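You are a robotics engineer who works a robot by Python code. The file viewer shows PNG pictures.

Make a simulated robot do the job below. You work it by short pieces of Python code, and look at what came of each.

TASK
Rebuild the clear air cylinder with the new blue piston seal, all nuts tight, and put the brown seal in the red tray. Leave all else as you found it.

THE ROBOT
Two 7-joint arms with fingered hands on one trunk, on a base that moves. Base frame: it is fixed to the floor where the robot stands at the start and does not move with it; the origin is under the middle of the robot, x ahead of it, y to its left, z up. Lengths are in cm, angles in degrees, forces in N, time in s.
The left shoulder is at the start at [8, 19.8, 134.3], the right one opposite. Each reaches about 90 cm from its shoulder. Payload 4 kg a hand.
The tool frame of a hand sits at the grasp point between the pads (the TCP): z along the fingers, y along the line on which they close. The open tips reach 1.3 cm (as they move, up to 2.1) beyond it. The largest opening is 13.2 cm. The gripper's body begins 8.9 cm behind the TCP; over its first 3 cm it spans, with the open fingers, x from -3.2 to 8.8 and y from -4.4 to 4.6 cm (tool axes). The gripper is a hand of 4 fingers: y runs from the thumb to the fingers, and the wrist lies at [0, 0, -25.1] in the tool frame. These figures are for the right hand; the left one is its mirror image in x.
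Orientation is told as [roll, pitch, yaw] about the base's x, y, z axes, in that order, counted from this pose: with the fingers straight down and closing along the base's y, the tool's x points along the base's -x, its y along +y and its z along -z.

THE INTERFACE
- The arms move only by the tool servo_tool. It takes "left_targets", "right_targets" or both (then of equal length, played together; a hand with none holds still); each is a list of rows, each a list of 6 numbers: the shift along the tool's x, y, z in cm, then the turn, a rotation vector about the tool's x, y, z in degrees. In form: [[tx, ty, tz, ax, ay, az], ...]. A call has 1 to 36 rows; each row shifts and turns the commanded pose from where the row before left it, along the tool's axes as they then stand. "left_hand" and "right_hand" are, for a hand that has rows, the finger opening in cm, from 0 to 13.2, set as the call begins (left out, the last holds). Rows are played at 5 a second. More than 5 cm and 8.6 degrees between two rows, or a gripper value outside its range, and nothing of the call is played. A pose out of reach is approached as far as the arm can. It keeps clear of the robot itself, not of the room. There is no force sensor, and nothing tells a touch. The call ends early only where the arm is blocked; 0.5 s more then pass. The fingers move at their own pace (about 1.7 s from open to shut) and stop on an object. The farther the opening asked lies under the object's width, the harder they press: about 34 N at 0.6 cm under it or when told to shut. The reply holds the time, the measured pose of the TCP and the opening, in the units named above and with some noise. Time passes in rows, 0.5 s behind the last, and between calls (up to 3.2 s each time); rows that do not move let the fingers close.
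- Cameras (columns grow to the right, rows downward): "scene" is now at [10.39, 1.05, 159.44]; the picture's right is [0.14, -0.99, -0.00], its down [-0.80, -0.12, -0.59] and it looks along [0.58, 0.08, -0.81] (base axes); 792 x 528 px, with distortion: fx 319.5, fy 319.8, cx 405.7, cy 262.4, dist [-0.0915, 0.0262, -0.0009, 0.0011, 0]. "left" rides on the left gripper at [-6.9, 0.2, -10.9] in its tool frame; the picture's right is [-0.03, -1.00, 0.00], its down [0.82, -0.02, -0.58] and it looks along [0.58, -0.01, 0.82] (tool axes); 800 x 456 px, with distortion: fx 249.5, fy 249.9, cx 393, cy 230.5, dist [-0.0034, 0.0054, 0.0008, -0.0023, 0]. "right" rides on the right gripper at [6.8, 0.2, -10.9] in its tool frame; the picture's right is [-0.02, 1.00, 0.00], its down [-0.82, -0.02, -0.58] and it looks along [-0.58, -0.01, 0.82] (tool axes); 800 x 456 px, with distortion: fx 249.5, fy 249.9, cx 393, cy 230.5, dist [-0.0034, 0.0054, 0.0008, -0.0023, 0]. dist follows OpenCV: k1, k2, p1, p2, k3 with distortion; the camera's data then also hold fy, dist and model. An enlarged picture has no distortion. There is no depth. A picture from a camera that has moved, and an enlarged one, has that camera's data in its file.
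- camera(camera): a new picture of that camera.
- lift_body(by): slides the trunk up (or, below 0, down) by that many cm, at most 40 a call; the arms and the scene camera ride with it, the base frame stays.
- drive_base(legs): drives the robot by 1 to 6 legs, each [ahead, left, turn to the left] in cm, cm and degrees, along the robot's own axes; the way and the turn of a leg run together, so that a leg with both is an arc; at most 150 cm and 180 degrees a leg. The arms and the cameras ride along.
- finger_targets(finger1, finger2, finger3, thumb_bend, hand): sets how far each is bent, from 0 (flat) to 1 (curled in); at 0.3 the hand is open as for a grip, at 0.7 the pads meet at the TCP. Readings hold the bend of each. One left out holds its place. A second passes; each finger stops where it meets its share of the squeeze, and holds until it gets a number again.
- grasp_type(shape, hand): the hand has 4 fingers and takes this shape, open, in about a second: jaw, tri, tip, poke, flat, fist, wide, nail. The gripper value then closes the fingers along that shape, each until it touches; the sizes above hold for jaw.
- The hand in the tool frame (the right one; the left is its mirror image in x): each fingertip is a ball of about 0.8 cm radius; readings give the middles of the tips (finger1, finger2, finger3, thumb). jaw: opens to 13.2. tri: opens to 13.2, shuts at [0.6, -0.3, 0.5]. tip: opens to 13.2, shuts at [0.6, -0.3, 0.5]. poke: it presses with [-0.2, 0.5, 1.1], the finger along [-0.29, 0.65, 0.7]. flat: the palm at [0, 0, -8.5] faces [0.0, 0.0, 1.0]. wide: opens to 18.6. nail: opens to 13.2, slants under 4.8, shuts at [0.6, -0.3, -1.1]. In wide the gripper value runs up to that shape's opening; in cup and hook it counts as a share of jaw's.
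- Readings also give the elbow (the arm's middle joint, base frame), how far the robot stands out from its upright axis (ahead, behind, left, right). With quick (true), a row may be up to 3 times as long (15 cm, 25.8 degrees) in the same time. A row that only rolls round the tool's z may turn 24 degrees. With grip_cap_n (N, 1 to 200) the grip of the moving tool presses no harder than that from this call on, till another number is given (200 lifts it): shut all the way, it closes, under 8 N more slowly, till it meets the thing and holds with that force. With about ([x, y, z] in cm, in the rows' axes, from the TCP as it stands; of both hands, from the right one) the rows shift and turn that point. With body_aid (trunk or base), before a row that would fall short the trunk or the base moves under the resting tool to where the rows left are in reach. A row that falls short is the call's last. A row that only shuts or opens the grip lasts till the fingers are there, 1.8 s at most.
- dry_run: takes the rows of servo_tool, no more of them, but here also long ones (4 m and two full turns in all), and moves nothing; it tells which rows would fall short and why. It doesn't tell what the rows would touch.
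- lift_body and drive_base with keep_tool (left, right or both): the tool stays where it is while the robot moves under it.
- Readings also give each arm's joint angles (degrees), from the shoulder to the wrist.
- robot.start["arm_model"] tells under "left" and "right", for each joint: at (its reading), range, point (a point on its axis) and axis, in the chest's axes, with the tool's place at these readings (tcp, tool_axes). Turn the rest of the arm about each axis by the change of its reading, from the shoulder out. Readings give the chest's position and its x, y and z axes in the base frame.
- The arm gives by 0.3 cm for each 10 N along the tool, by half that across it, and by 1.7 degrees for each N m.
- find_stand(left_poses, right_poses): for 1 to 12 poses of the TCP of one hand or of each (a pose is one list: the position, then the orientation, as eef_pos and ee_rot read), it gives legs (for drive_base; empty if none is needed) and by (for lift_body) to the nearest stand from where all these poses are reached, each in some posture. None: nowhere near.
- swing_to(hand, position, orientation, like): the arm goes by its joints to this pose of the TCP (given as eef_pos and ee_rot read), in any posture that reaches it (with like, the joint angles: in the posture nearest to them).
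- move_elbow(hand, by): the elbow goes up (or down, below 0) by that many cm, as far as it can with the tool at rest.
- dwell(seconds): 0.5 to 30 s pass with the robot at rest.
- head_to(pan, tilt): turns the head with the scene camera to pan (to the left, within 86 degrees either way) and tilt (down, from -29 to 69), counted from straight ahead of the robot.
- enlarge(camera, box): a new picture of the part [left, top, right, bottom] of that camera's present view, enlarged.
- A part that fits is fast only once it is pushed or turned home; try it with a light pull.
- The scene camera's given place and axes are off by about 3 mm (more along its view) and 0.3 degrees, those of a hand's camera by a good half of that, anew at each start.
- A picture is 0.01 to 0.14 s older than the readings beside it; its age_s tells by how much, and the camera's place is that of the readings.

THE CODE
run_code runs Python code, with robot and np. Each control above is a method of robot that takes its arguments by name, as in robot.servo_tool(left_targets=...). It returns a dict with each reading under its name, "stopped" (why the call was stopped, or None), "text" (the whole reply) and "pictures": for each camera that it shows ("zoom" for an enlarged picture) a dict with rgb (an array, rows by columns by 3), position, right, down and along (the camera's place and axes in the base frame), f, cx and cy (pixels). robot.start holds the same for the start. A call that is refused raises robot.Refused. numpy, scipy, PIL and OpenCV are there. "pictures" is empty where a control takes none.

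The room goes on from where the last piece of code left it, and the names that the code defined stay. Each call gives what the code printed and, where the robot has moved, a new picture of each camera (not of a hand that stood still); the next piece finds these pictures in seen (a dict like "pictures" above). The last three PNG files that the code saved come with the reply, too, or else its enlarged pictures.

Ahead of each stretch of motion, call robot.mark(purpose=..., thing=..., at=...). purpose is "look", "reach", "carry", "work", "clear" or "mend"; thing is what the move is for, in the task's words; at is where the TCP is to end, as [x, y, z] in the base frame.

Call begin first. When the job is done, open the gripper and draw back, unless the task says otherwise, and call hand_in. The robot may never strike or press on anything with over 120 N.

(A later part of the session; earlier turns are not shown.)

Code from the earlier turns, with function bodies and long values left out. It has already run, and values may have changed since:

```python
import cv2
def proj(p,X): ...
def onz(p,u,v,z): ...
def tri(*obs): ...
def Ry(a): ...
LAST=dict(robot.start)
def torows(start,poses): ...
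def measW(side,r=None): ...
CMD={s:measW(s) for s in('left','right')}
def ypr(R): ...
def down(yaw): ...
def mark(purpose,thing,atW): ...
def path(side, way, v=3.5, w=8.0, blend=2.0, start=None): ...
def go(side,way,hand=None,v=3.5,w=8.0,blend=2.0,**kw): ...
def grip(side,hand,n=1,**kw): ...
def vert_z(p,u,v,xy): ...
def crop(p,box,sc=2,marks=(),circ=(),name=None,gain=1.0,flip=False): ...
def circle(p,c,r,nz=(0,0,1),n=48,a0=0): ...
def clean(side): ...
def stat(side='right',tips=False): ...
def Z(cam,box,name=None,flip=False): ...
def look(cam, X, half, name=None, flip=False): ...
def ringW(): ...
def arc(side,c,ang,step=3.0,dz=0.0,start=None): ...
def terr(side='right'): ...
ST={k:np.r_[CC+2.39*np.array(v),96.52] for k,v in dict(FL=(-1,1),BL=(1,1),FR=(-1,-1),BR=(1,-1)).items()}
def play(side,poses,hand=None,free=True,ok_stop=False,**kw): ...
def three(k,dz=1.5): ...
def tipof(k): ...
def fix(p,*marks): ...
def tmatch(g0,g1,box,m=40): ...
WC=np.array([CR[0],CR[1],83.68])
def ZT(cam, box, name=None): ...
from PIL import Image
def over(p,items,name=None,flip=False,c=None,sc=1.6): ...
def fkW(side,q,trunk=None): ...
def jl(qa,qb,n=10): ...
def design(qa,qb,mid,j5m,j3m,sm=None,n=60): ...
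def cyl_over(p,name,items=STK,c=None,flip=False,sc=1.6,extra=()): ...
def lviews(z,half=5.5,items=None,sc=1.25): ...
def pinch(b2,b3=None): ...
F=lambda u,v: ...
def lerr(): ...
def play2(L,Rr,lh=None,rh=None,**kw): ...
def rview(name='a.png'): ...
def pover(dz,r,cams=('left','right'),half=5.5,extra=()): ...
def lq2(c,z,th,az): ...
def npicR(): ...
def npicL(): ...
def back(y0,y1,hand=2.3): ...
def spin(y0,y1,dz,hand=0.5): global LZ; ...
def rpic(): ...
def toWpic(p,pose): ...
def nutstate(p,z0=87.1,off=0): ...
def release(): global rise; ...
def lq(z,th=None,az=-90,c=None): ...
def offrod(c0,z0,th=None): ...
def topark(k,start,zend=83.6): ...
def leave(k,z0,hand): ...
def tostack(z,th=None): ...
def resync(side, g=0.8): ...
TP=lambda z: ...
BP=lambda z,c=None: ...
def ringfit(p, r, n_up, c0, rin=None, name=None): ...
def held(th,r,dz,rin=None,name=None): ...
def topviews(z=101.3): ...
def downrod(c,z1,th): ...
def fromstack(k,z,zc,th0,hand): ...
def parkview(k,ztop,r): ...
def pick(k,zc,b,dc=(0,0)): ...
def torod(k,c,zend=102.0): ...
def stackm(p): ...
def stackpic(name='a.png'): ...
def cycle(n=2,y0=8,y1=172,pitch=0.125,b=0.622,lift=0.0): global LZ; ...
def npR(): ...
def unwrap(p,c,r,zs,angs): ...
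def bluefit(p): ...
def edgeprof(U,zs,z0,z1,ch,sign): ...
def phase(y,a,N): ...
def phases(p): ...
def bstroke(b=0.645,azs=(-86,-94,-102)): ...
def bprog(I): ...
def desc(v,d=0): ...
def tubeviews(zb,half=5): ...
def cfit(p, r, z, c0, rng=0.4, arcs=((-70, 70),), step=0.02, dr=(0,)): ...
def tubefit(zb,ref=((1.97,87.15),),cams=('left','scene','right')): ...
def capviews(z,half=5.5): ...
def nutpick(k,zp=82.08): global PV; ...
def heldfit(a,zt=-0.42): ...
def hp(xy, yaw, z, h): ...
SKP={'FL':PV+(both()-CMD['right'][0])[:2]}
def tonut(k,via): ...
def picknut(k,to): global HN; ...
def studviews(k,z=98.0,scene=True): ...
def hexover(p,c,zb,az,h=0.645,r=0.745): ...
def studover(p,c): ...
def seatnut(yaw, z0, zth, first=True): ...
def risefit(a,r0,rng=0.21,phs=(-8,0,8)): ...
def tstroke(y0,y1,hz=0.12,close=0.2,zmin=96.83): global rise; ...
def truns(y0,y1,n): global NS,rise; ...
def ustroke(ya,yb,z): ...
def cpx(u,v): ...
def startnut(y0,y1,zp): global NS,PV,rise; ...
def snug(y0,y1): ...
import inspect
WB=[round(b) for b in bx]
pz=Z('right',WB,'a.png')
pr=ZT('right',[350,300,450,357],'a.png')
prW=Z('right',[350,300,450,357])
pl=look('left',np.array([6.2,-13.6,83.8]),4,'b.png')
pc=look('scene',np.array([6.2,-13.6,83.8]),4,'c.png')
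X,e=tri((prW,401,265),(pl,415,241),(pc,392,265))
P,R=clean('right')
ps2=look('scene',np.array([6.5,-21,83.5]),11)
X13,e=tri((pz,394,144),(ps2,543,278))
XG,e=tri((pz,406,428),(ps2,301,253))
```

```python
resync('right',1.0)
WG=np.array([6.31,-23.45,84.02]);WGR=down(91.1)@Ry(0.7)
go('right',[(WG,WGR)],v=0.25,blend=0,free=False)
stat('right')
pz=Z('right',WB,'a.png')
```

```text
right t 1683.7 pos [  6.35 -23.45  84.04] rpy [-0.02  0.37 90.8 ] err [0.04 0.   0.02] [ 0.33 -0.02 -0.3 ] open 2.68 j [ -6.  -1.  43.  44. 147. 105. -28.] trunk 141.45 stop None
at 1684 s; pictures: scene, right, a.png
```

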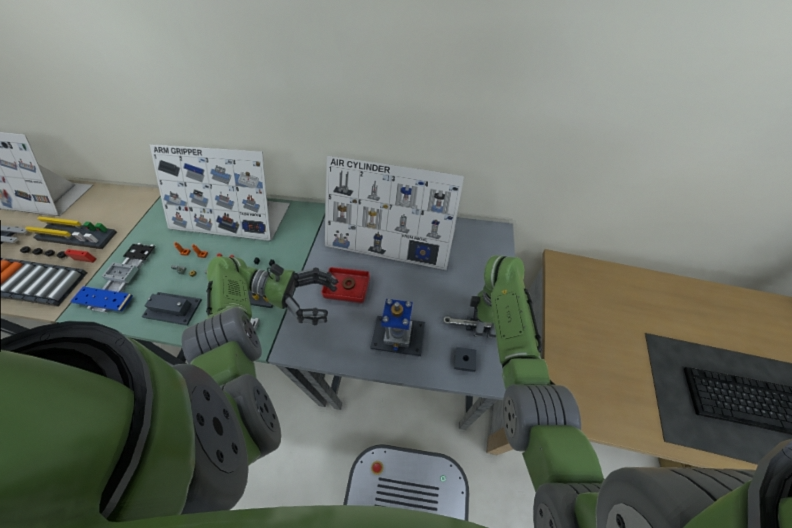

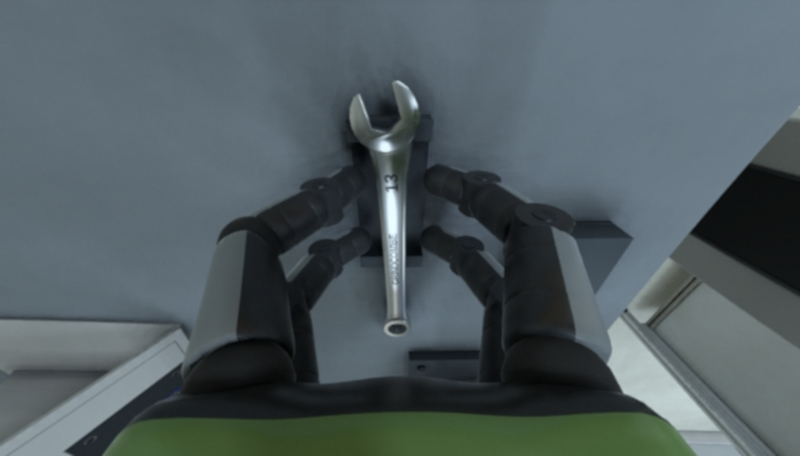

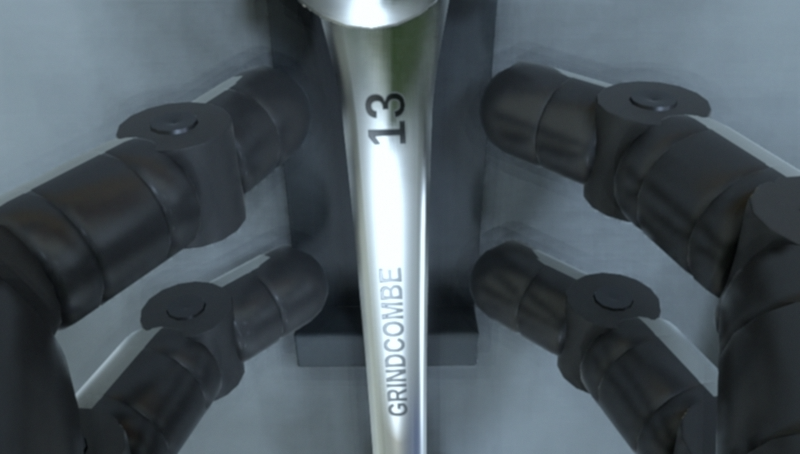

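```python
grip('right',0,1,grip_cap_n=12)
stat('right',True)
pg=Z('right',WB,'a.png')
look('left',np.array([6.5,-21,83.5]),9,'b.png')
```

```text
right t 1685.0 pos [  6.36 -23.47  84.04] rpy [-0.01  0.46 90.7 ] err [ 0.05 -0.02  0.02] [ 0.24 -0.01 -0.4 ] open 0.81 j [ -6.  -0.  43.  44. 147. 105. -28.] trunk 141.45 stop None
  tips [[1.78, 1.38, 0.55], [-1.75, 1.19, 0.49], [-1.76, -1.24, 0.57], [1.96, -1.29, 0.48]] [0.67, 0.67, 0.68, 0.68]
at 1685 s; pictures: scene, right, a.png, b.png
```

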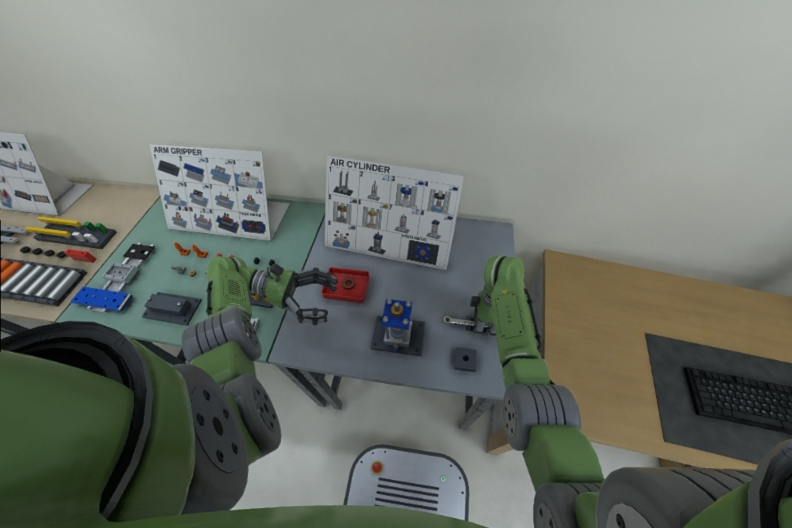

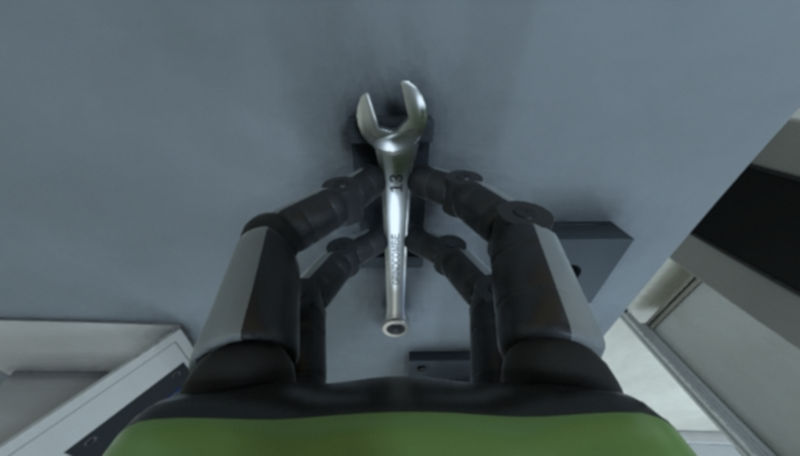

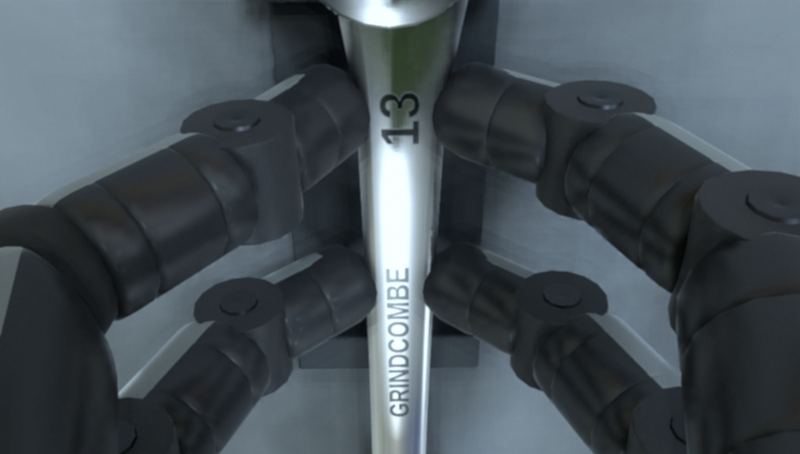

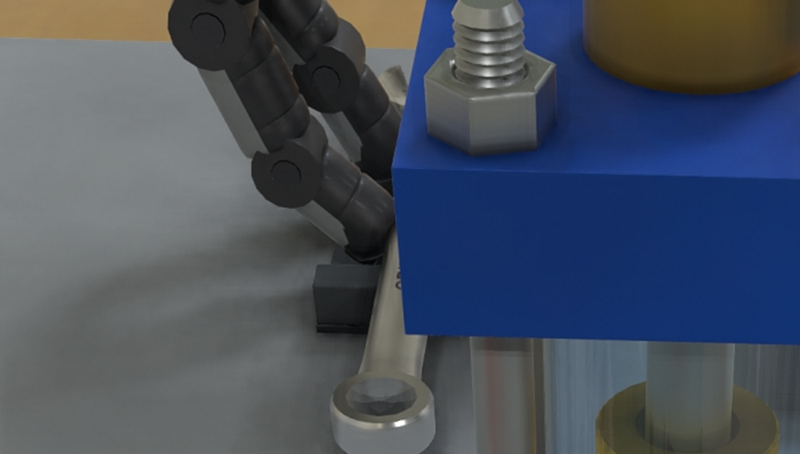

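```python
grip('right',0,1,grip_cap_n=200)
stat('right',True)
pg2=Z('right',WB,'a.png')
g0=cv2.cvtColor(pg['rgb'],cv2.COLOR_RGB2GRAY);g1=cv2.cvtColor(pg2['rgb'],cv2.COLOR_RGB2GRAY)
for b in [(378,88,424,150),(385,265,415,340),(385,350,415,420)]: print(tmatch(g0,g1,b,25))
pr=ZT('right',[350,300,450,357],'b.png')
```

```text
right t 1685.7 pos [  6.37 -23.48  84.04] rpy [-0.04  0.48 90.7 ] err [ 0.06 -0.03  0.02] [ 0.22 -0.03 -0.4 ] open 0.9 j [ -6.  -0.  43.  44. 147. 105. -28.] trunk 141.45 stop None
  tips [[1.83, 1.27, 0.49], [-1.75, 1.19, 0.49], [-1.82, -1.06, 0.4], [1.97, -0.95, 0.4]] [0.67, 0.68, 0.69, 0.67]
(array([3.29, 1.58], dtype=float32), 0.96)
(array([1.56, 2.98], dtype=float32), 0.94)
(array([0.18, 3.69], dtype=float32), 0.91)
at 1686 s; pictures: scene, a.png, b.png
```

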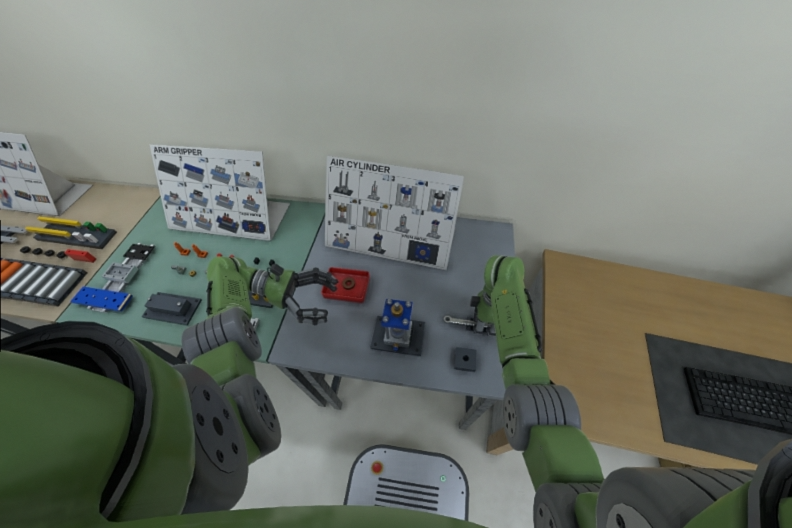

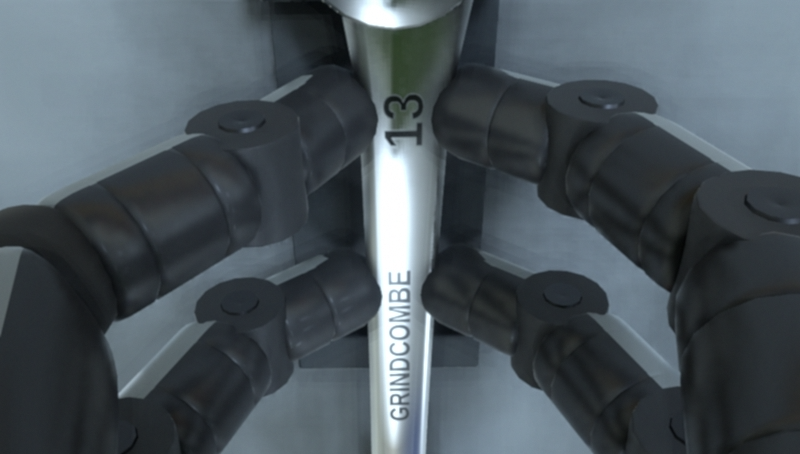

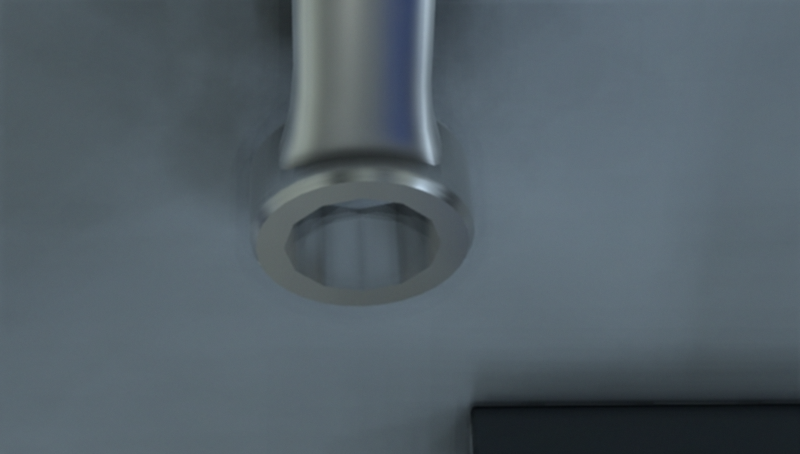

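```python
print(onz(pr,362,244,0.2))
RING=onz(pr,362,244,0.2);RH=np.eye(3)
def wpose(xy,z,phi):
    R=down(phi+180)@RH.T
    return (np.array([xy[0],xy[1],z])-R@(RING+RH@[0,0,0.9]),R)
PH={'FR':-82.7,'BL':13.8,'BR':-71.3,'FL':-121.2}
def wseq(k,a0,a1,z=96.45): return [wpose(ST[k],z,a) for a in np.linspace(a0,a1,5)]
P,R=CMD['right']
base=[(P+[0,0,6],R),wpose((0,-8),99.5,-85)]
seq=base+wseq('FR',-82.7,-165)+[wpose(ST['FR'],102,-100),wpose(ST['BL'],102,-40)]+wseq('BL',13.8,-68)+[wpose(ST['BL'],102,-60)]+wseq('BR',-71.3,-152)+[wpose(ST['FL'],102,-130)]+wseq('FL',-121.2,-205)
print(len(seq));print(robot.dry_run(right_targets=torows(CMD['right'],seq))['text'][:600])
```

```text
[-10.28  -0.17   0.2 ]
26
every row is in reach
right fingertips at the last pose, as now bent (base frame): [[55.1, 21.2, 97.2], [57.0, 18.2, 97.2], [55.1, 16.9, 97.3], [53.1, 20.1, 97.3]]
at 1686 s; pictures: scene
```

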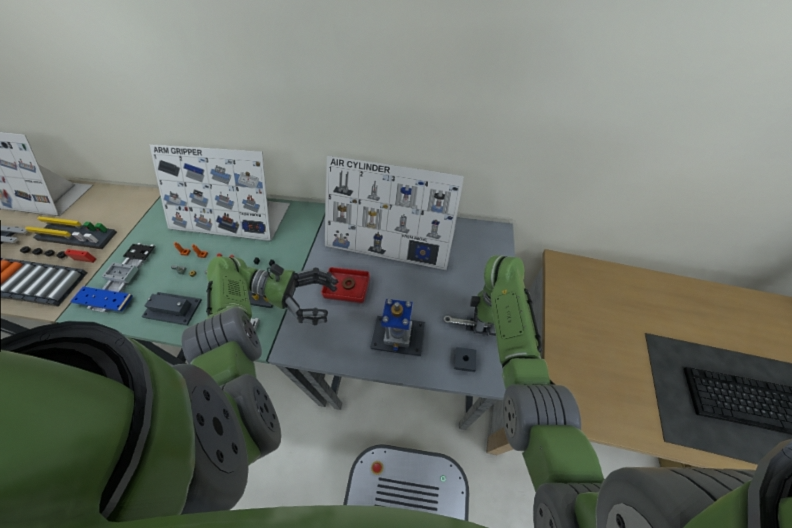

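```python
P,R=CMD['right']
T=wpose(SKP['FR'],98.3,PH['FR'])
mark('carry','wrench',wpose(SKP['FR'],96.45,PH['FR'])[0])
ps=path('right',[(P+[0,0,2.0],R),wpose((2.5,-9.5),96.0,-87),wpose((-1.0,-5.0),99.6,-84),wpose(SKP['FR'],99.3,PH['FR']),T],v=2.0,w=6,blend=2.0)
for p_,R_ in ps: print(p_+R_@(RING+[0,0,.9]),end=' ')
play('right',ps)
stat('right',True)
pa,pb,pc=three('FR')
```

```text
[  6.28 -13.18  83.24] [  6.16 -13.06  84.56] [  5.75 -12.66  86.36] [  5.16 -12.09  88.11] [  4.57 -11.51  89.86] [  3.98 -10.94  91.61] [  3.39 -10.36  93.36] [ 2.77 -9.74 95.06] [ 1.96 -8.79 96.47] [ 0.97 -7.53 97.57] [-0.05 -6.22 98.62] [-1.04 -4.78 99.3 ] [-1.89 -3.32 99.23] [-2.31 -2.52 98.66] [-2.35 -2.43 98.3 ] right t 1689.0 pos [ -1.07 -12.59  99.47] rpy [ 0.09 -0.36 97.19] err [0.11 0.05 0.06] [ 0.26  0.1  -0.08] open 0.91 j [-23. -21.  73.  57. 127. 140. -38.] trunk 141.4 stop None
  tips [[1.83, 1.27, 0.49], [-1.75, 1.19, 0.49], [-1.82, -1.06, 0.4], [1.97, -0.95, 0.4]] [0.67, 0.68, 0.69, 0.67]
at 1689 s; pictures: scene, right, a.png, b.png, c.png
```

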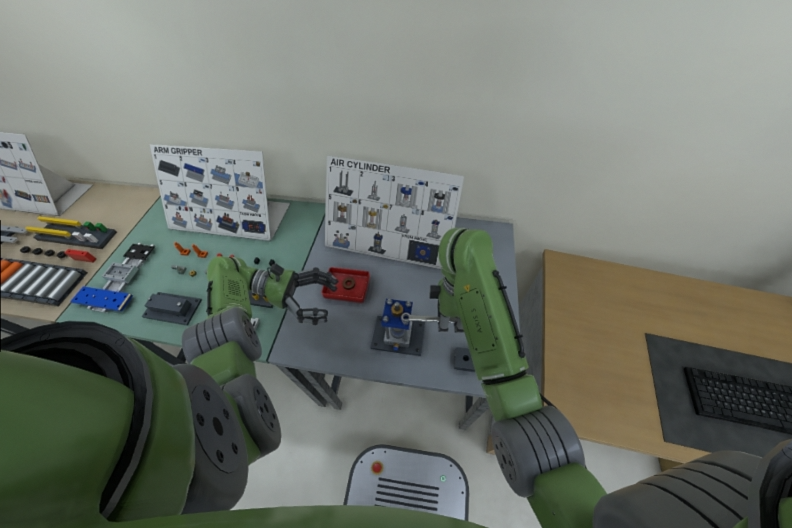

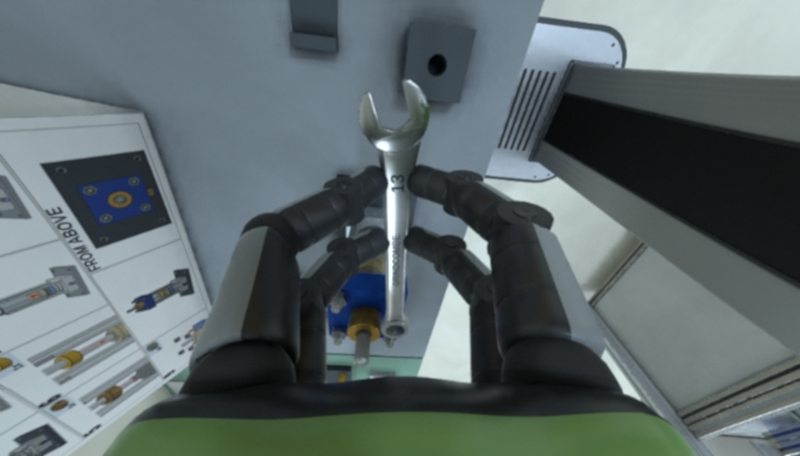

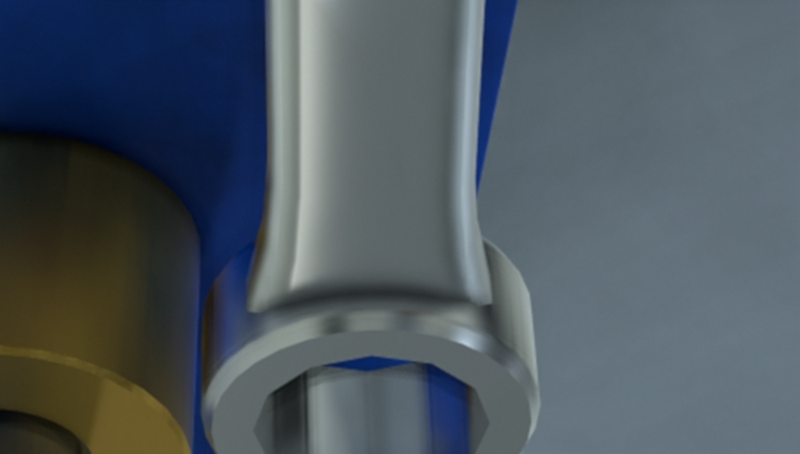

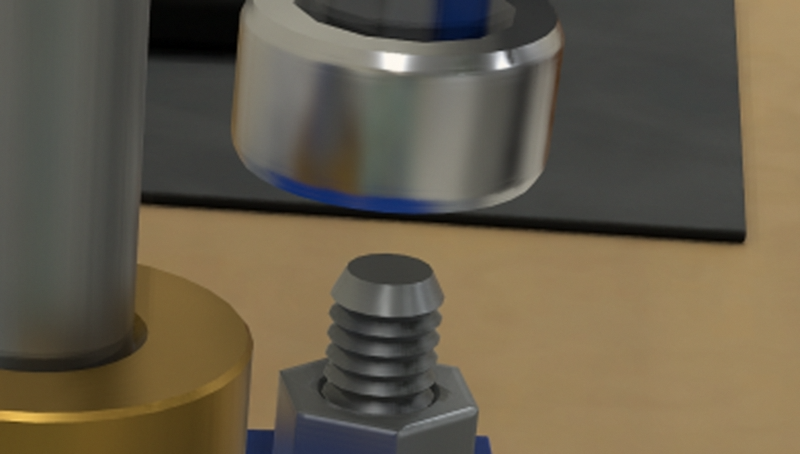

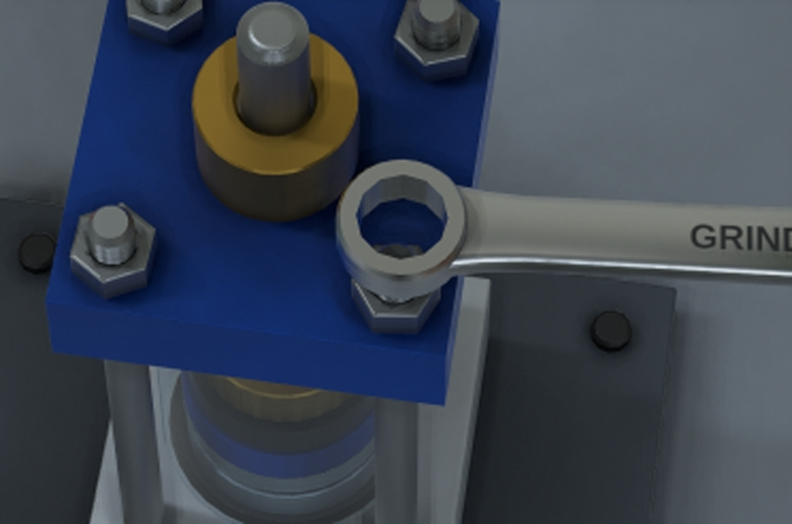

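```python
def three(k,dz=1.5,h=3.2):
    X=ST[k]+[0,0,dz];return look('right',X+[0,0,0.8],h,'a.png'),look('left',X,h+0.6,'b.png'),look('scene',X,h+0.4,'c.png')
pa,pb,pc=three('FR',1.9)
for p_ in (pa,pb,pc): print({k:proj(p_,tipof(k)) for k in ST})
```

```text
{'FL': array([345.41, 378.54]), 'BL': array([-139.42,  353.08]), 'FR': array([398.76,  79.61]), 'BR': array([-152.64,   46.23])}
{'FL': array([429.41, 499.03]), 'BL': array([-120.97,  483.03]), 'FR': array([393.65, 296.71]), 'BR': array([-91.26, 282.05])}
{'FL': array([112.28, 237.94]), 'BL': array([162.21, -12.46]), 'FR': array([397.18, 275.87]), 'BR': array([437.26,  22.85])}
at 1689 s; pictures: a.png, b.png, c.png
```

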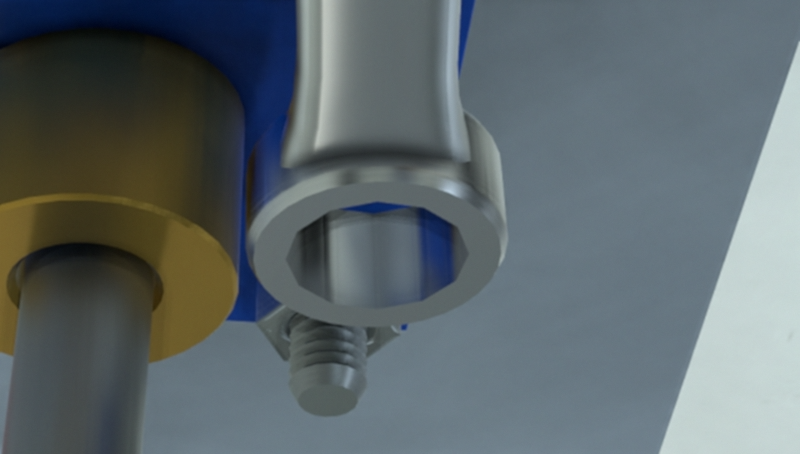

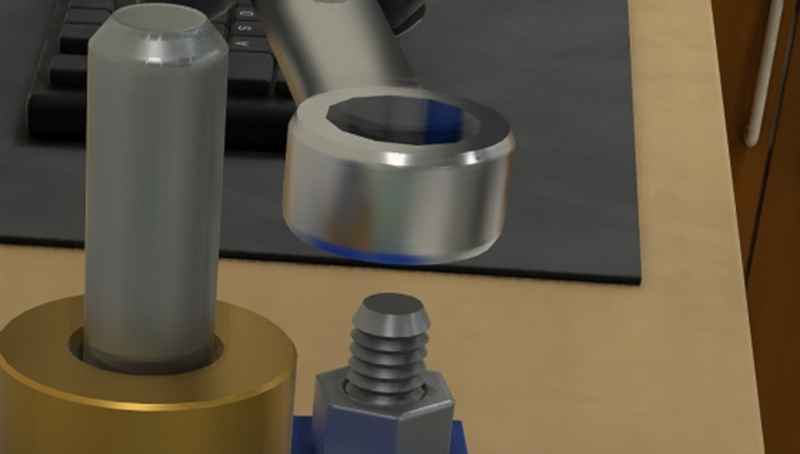

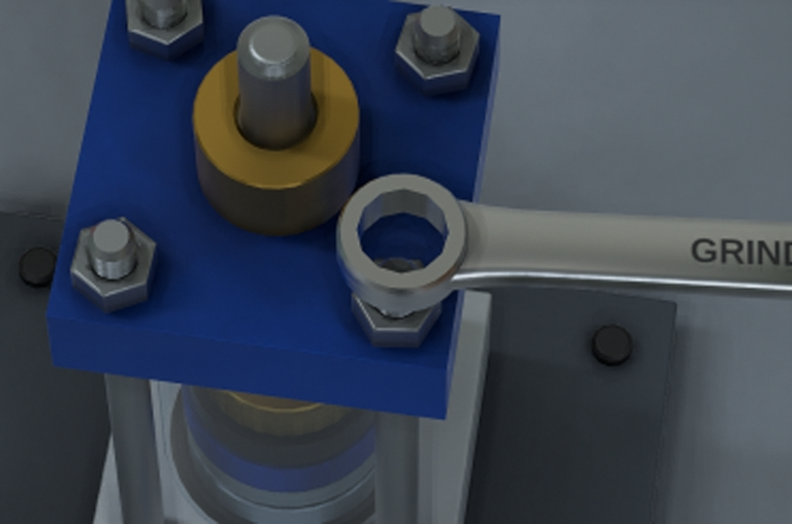

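```python
qa=fix(pa,('FL',(329,402)));qb=fix(pb,('FR',(392,303)));qc=fix(pc,('FL',(111,236)),('BR',(437,21)))
oa,ob,oc=(qa,378,255),(qb,403,120),(qc,402,229)
for o in [(oa,ob,oc),(ob,oc),(oa,ob),(oa,oc)]:
    X,e=tri(*o);print(X,e,X[:2]-ST['FR'][:2])
X,e=tri(ob,oc)
print('ringW',ringW(), 'tool', clean('right')[1].T@(X-clean('right')[0]))
def ringover(q,X,phi,nz=(0,0,1)):
    nz=np.array(nz,float);nz/=np.linalg.norm(nz)
    return [circle(q,X,0.75,nz,12,phi),circle(q,X-0.07*nz,1.07,nz),circle(q,X-0.83*nz,1.07,nz)]
crop(qb,(250,60,550,290),3,circ=ringover(qb,X,-82.7),name='b.png')
crop(qc,(320,160,490,330),4.5,circ=ringover(qc,X,-82.7),name='c.png')
X3=onz(qa,378,255,X[2])
crop(qa,(220,90,540,340),3,circ=ringover(qa,X3,-82.7),name='a.png')
```

```text
[-2.28 -2.73 99.33] [0.0, 0.01, 0.01] [ 0.07 -0.08]
[-2.28 -2.73 99.33] [0.01, 0.01] [ 0.07 -0.08]
[-2.29 -2.71 99.33] [0.0, 0.0] [ 0.06 -0.06]
[-2.28 -2.73 99.34] [0.0, 0.0] [ 0.07 -0.08]
ringW [-2.19 -2.37 99.34] tool [-9.94 -0.04  0.2 ]
at 1689 s; pictures: b.png, c.png, a.png
```

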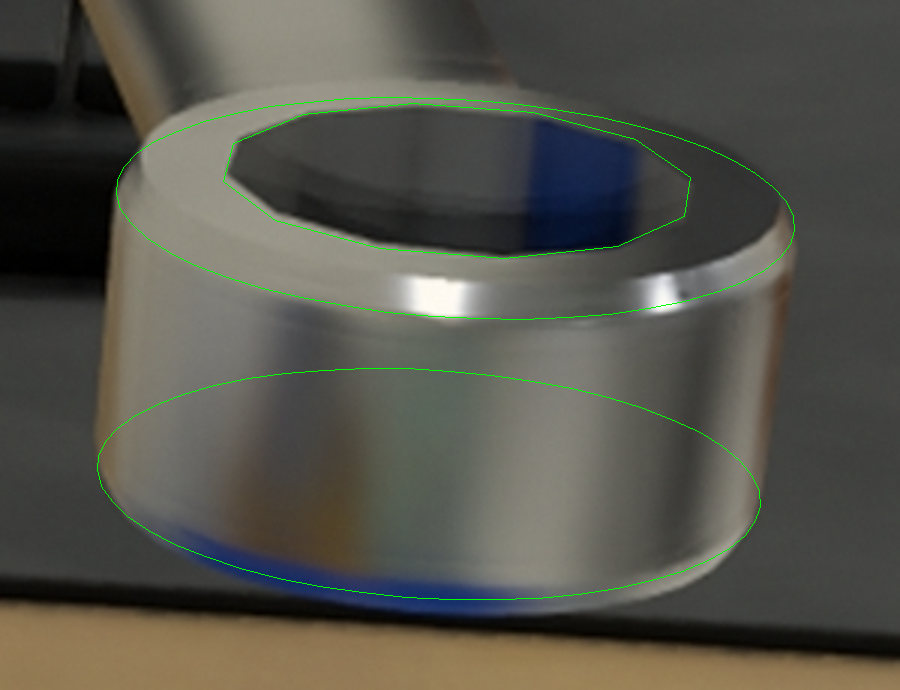

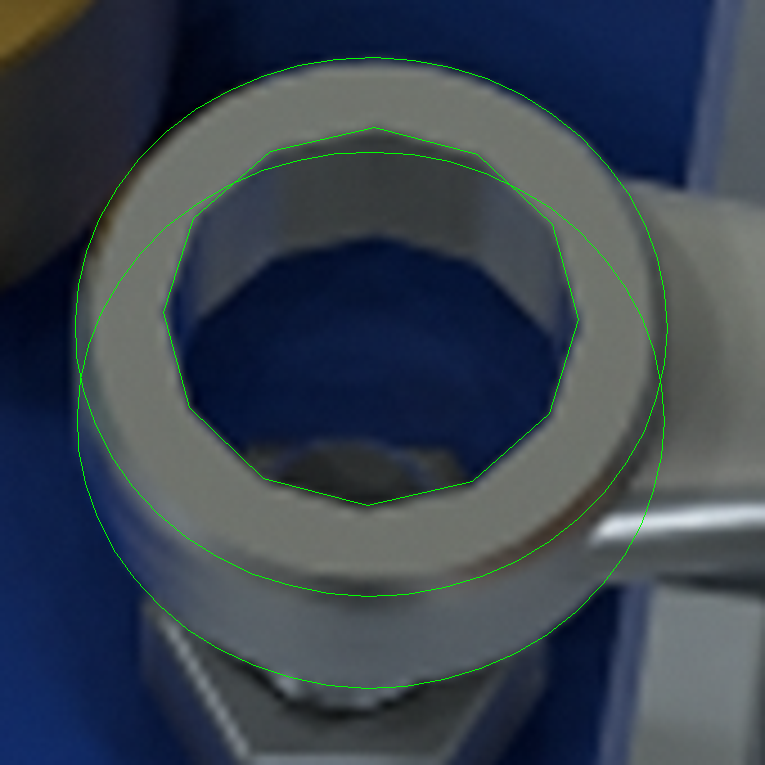

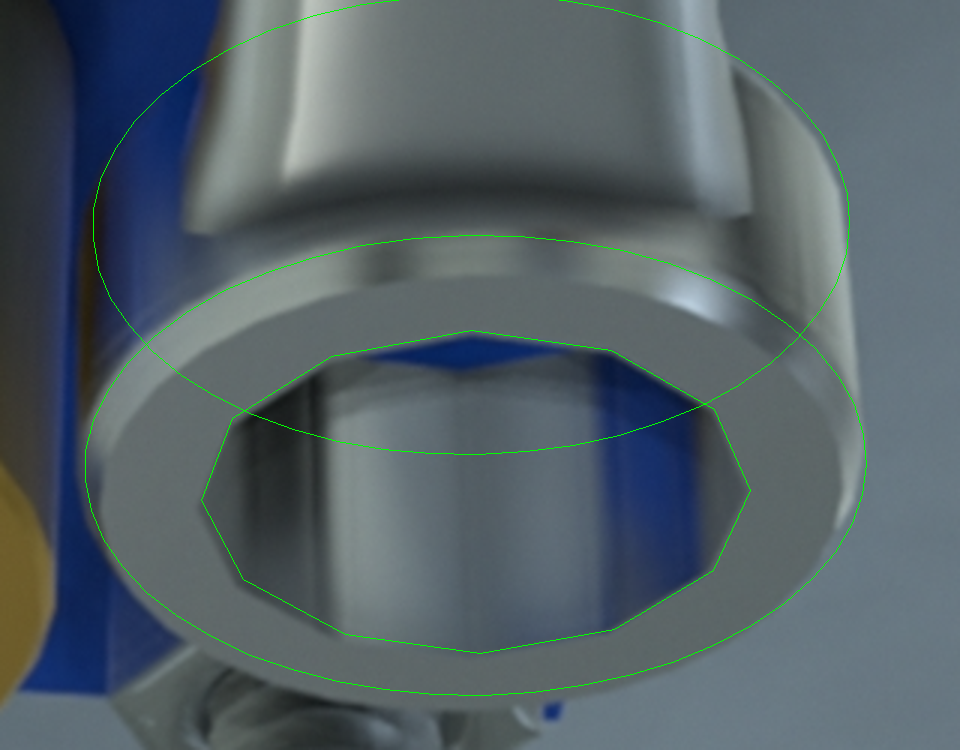

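```python
RING=np.array([-10.0,-0.1,0.2])
resync('right',0.7)
P,R=CMD['right'];Pm=clean('right')[0]
d=np.array([-0.07,0.08,0])
play('right',[(P+d*s+[0,0,z],R) for s,z in((0.7,-0.3),(1,-0.7),(1,-1.05),(1,-1.22))],free=False)
stat('right');print(clean('right')[0]-Pm)
pa,pb,pc=three('FR',1.2)
for p_ in (pa,pb,pc): print({k:proj(p_,tipof(k)) for k in ST})
```

```text
right t 1690.0 pos [ -1.19 -12.64  98.3 ] rpy [ 0.12 -0.29 97.12] err [ 0.02 -0.14  0.06] [-0.01  0.08 -0.1 ] open 0.91 j [-23. -21.  71.  58. 128. 137. -36.] trunk 141.4 stop None
[-0.11 -0.05 -1.18]
{'FL': array([344.13, 442.92]), 'BL': array([-157.5 ,  418.74]), 'FR': array([397.36, 148.71]), 'BR': array([-176.47,  116.52])}
{'FL': array([435.05, 422.19]), 'BL': array([-123.18,  405.95]), 'FR': array([398.84, 217.22]), 'BR': array([-92.97, 202.35])}
{'FL': array([112.48, 216.84]), 'BL': array([162.42, -33.56]), 'FR': array([397.36, 254.77]), 'BR': array([437.47,   1.75])}
at 1690 s; pictures: scene, right, a.png, b.png, c.png
```

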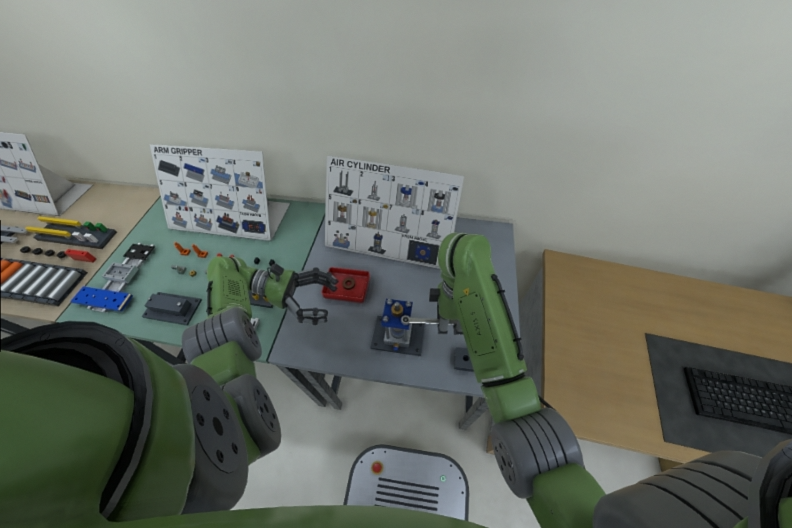

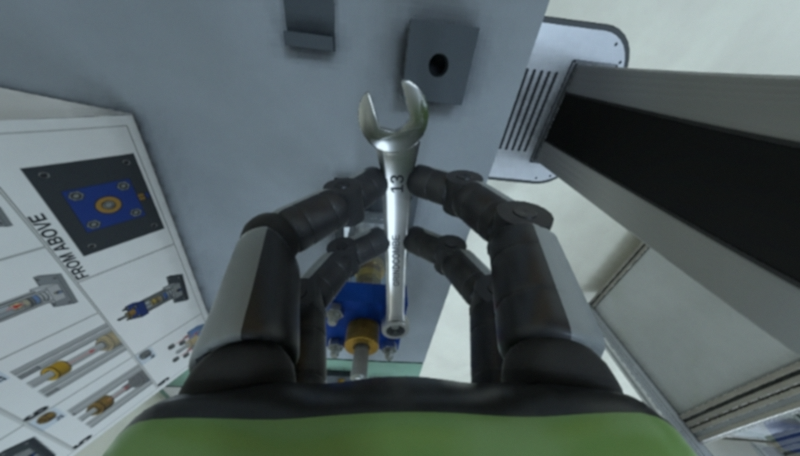

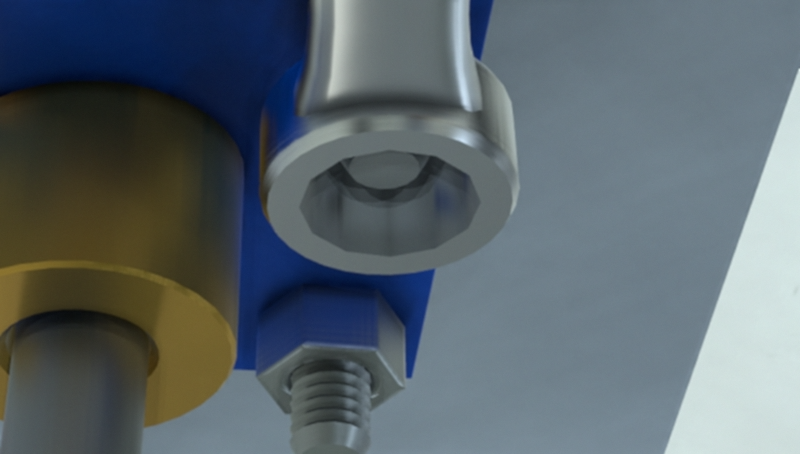

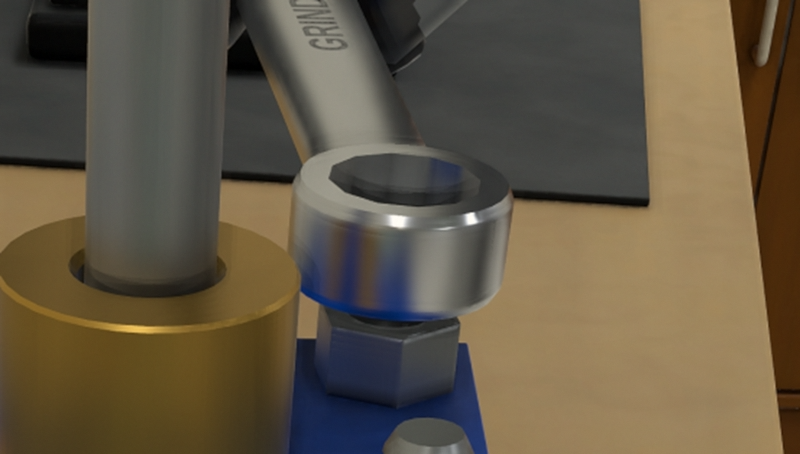

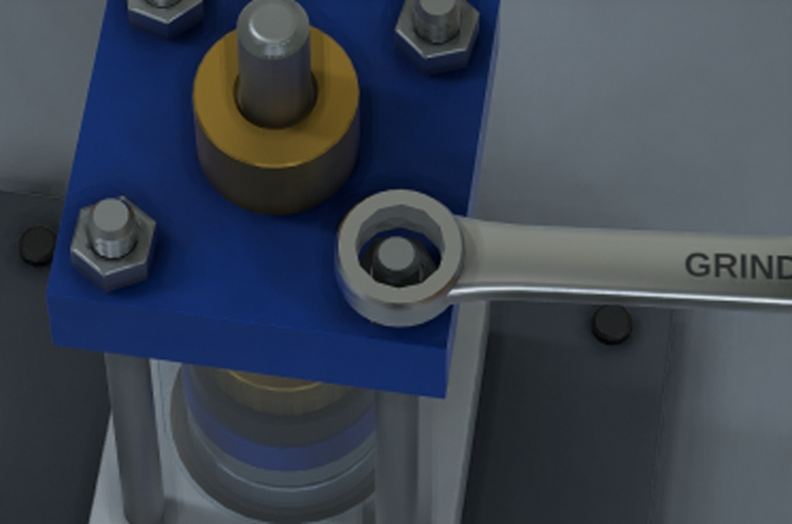

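```python
qa=fix(pa,('FR',(385,169)));qb=fix(pb,('FL',(430,432)));qc=fix(pc,('FR',(397,254)))
oa,ob,oc=(qa,388,204),(qb,404,179),(qc,400,244)
for o in [(oa,ob,oc),(ob,oc),(oa,ob),(oa,oc)]:
    X,e=tri(*o);print(X,e,X[:2]-ST['FR'][:2])
```

```text
[-2.38 -2.71 98.2 ] [0.02, 0.03, 0.02] [-0.03 -0.06]
[-2.39 -2.7  98.22] [0.02, 0.02] [-0.04 -0.05]
[-2.39 -2.73 98.19] [0.03, 0.03] [-0.04 -0.08]
[-2.35 -2.71 98.18] [0.01, 0.01] [-0.   -0.06]
at 1690 s; pictures: none, as the robot has not moved
```

```python
def seat2(d,dz):
    P,R=CMD['right'];dd=np.array([d[0],d[1],0])
    zs=np.array([.1,.28,.46,.64,.82,1])*dz
    play('right',[(P+dd+[0,0,z],R) for z in zs],free=False);stat('right',True);print(terr())
Pm=clean('right')[0]
seat2((0.03,0.06),-0.73);print(clean('right')[0]-Pm)
pa,pb,pc=three('FR',0.8)
```

```text
right t 1691.4 pos [ -1.2  -12.62  97.53] rpy [ 0.1  -0.26 97.15] err [-0.03 -0.18  0.03] [-0.04  0.05 -0.06] open 0.91 j [-23. -20.  69.  58. 129. 136. -35.] trunk 141.4 stop None
  tips [[1.83, 1.27, 0.49], [-1.79, 1.24, 0.46], [-1.82, -1.06, 0.4], [1.81, -1.06, 0.42]] [0.67, 0.68, 0.69, 0.67]
(array([ 0.17,  0.05, -0.03]), array([-0.06,  0.03,  0.07]))
[-0.01  0.02 -0.76]
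at 1691 s; pictures: scene, right, a.png, b.png, c.png
```

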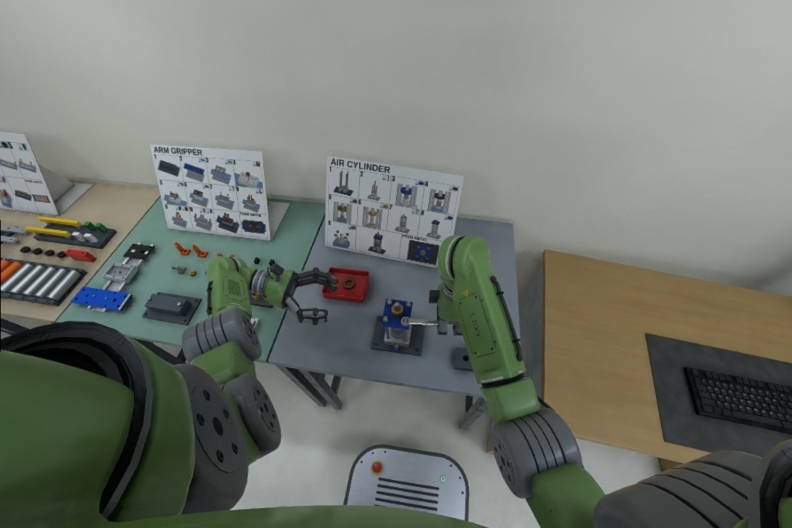

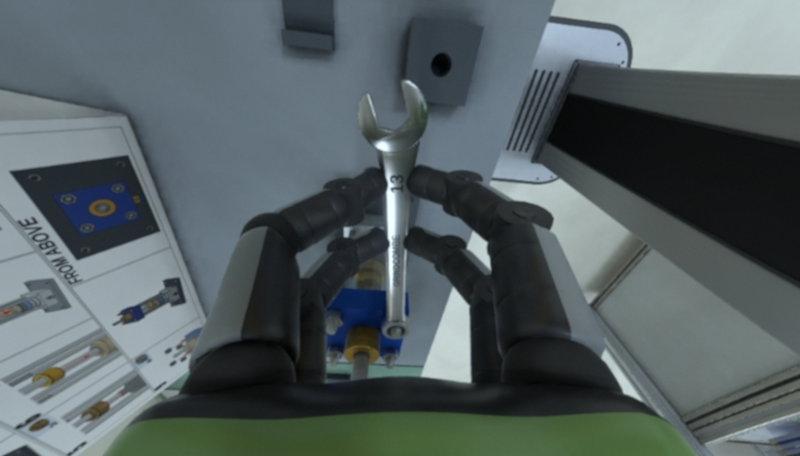

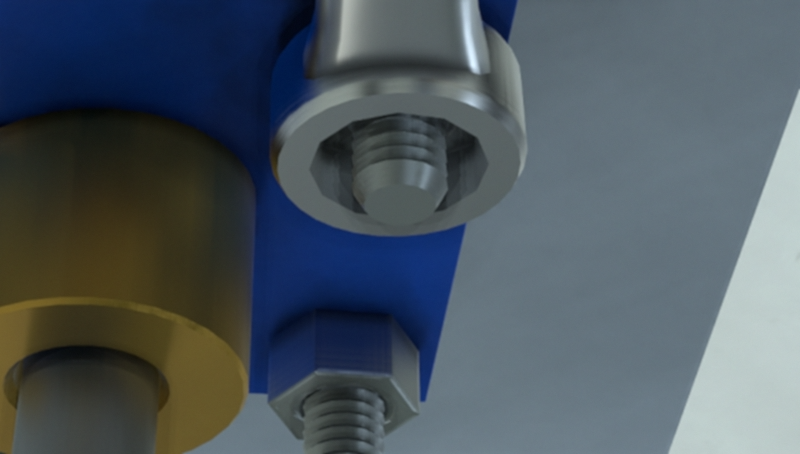

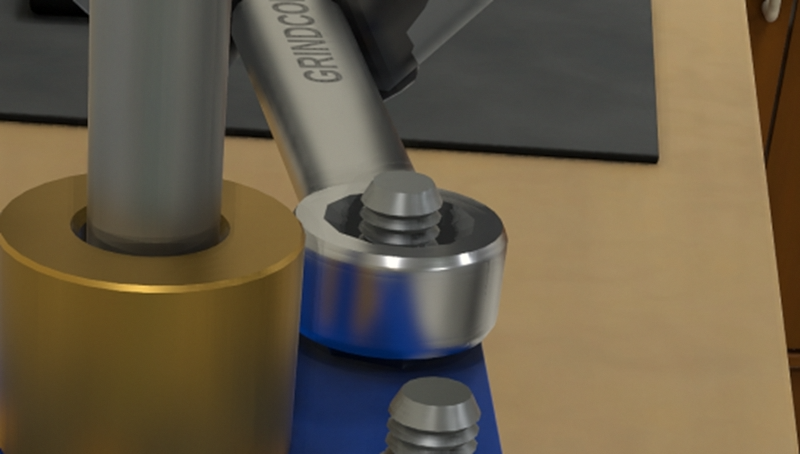

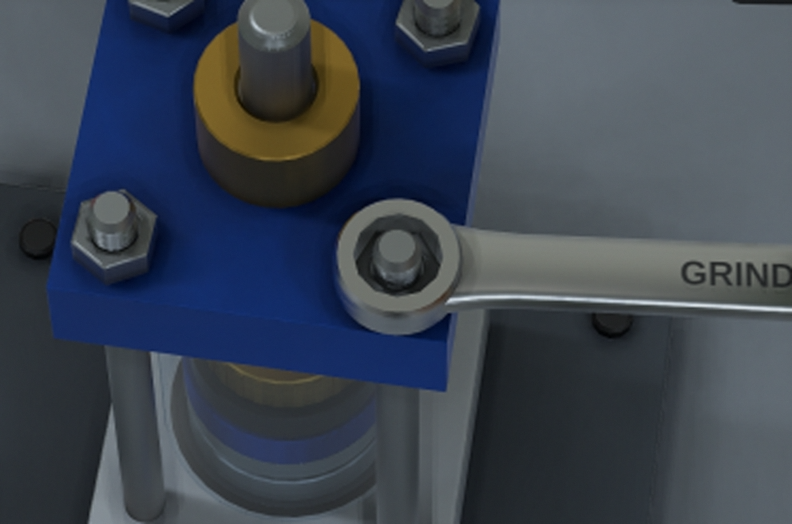

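```python
RING=np.array([-10.2,-0.15,0.2])
resync('right',1.0)
piv=(CMD['right'][0]+CMD['right'][1]@RING)[:2];print(piv)
GW=[330,160,460,350]
def wpic(): return ZT('right',[300,150,490,258]),ZT('right',[345,290,445,347])
def wmeas(ref,now):
    g=lambda p:cv2.cvtColor(p['rgb'],cv2.COLOR_RGB2GRAY)
    out=[]
    for Xt in ([1.6,0.1,0.3],[-3.2,0,0.3]):
        u,v=proj(ref[0],Xt).astype(int);d,s=tmatch(g(ref[0]),g(now[0]),(u-28,max(0,v-42),u+28,min(453,v+42)),40)
        out.append((d*np.linalg.norm(np.array(Xt)-ref[0]['position'])/ref[0]['f'],s))
    return out
WR0=wpic();Image.fromarray(WR0[0]['rgb']).save('a.png')
def wstep(ang,step=2.0):
    play('right',arc('right',piv,ang,step),free=False)
    e,r=terr();P2,R2=measW('right');c,Rc=CMD['right']
    print('phi cmd %.1f meas %.1f'%(ypr(Rc)[2]-180,ypr(clean('right')[1])[2]-180),'e',e,r,'e2',Rc.T@(P2-c),'ring',ringW(),'tips',[t[1] for t in LAST['right_fingertips']],wmeas(WR0,wpic()))
mark('work','nut',arc('right',piv,-45,45)[-1][0])
wstep(-12)
pa,pb,pc=three('FR',0.8)
```

```text
[-2.35 -2.41]
phi cmd -94.8 meas -94.8 e [-0.08 -0.27 -0.06] [0.19 0.19 0.01] e2 [-0.04 -0.25 -0.09] ring [-2.07 -2.35 97.43] tips [1.2, 1.07, -1.06, -1.21] [(array([-0.13,  0.02]), 0.85), (array([ 0.53, -0.48]), 0.82)]
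at 1693 s; pictures: scene, right, a.png, b.png, c.png
```

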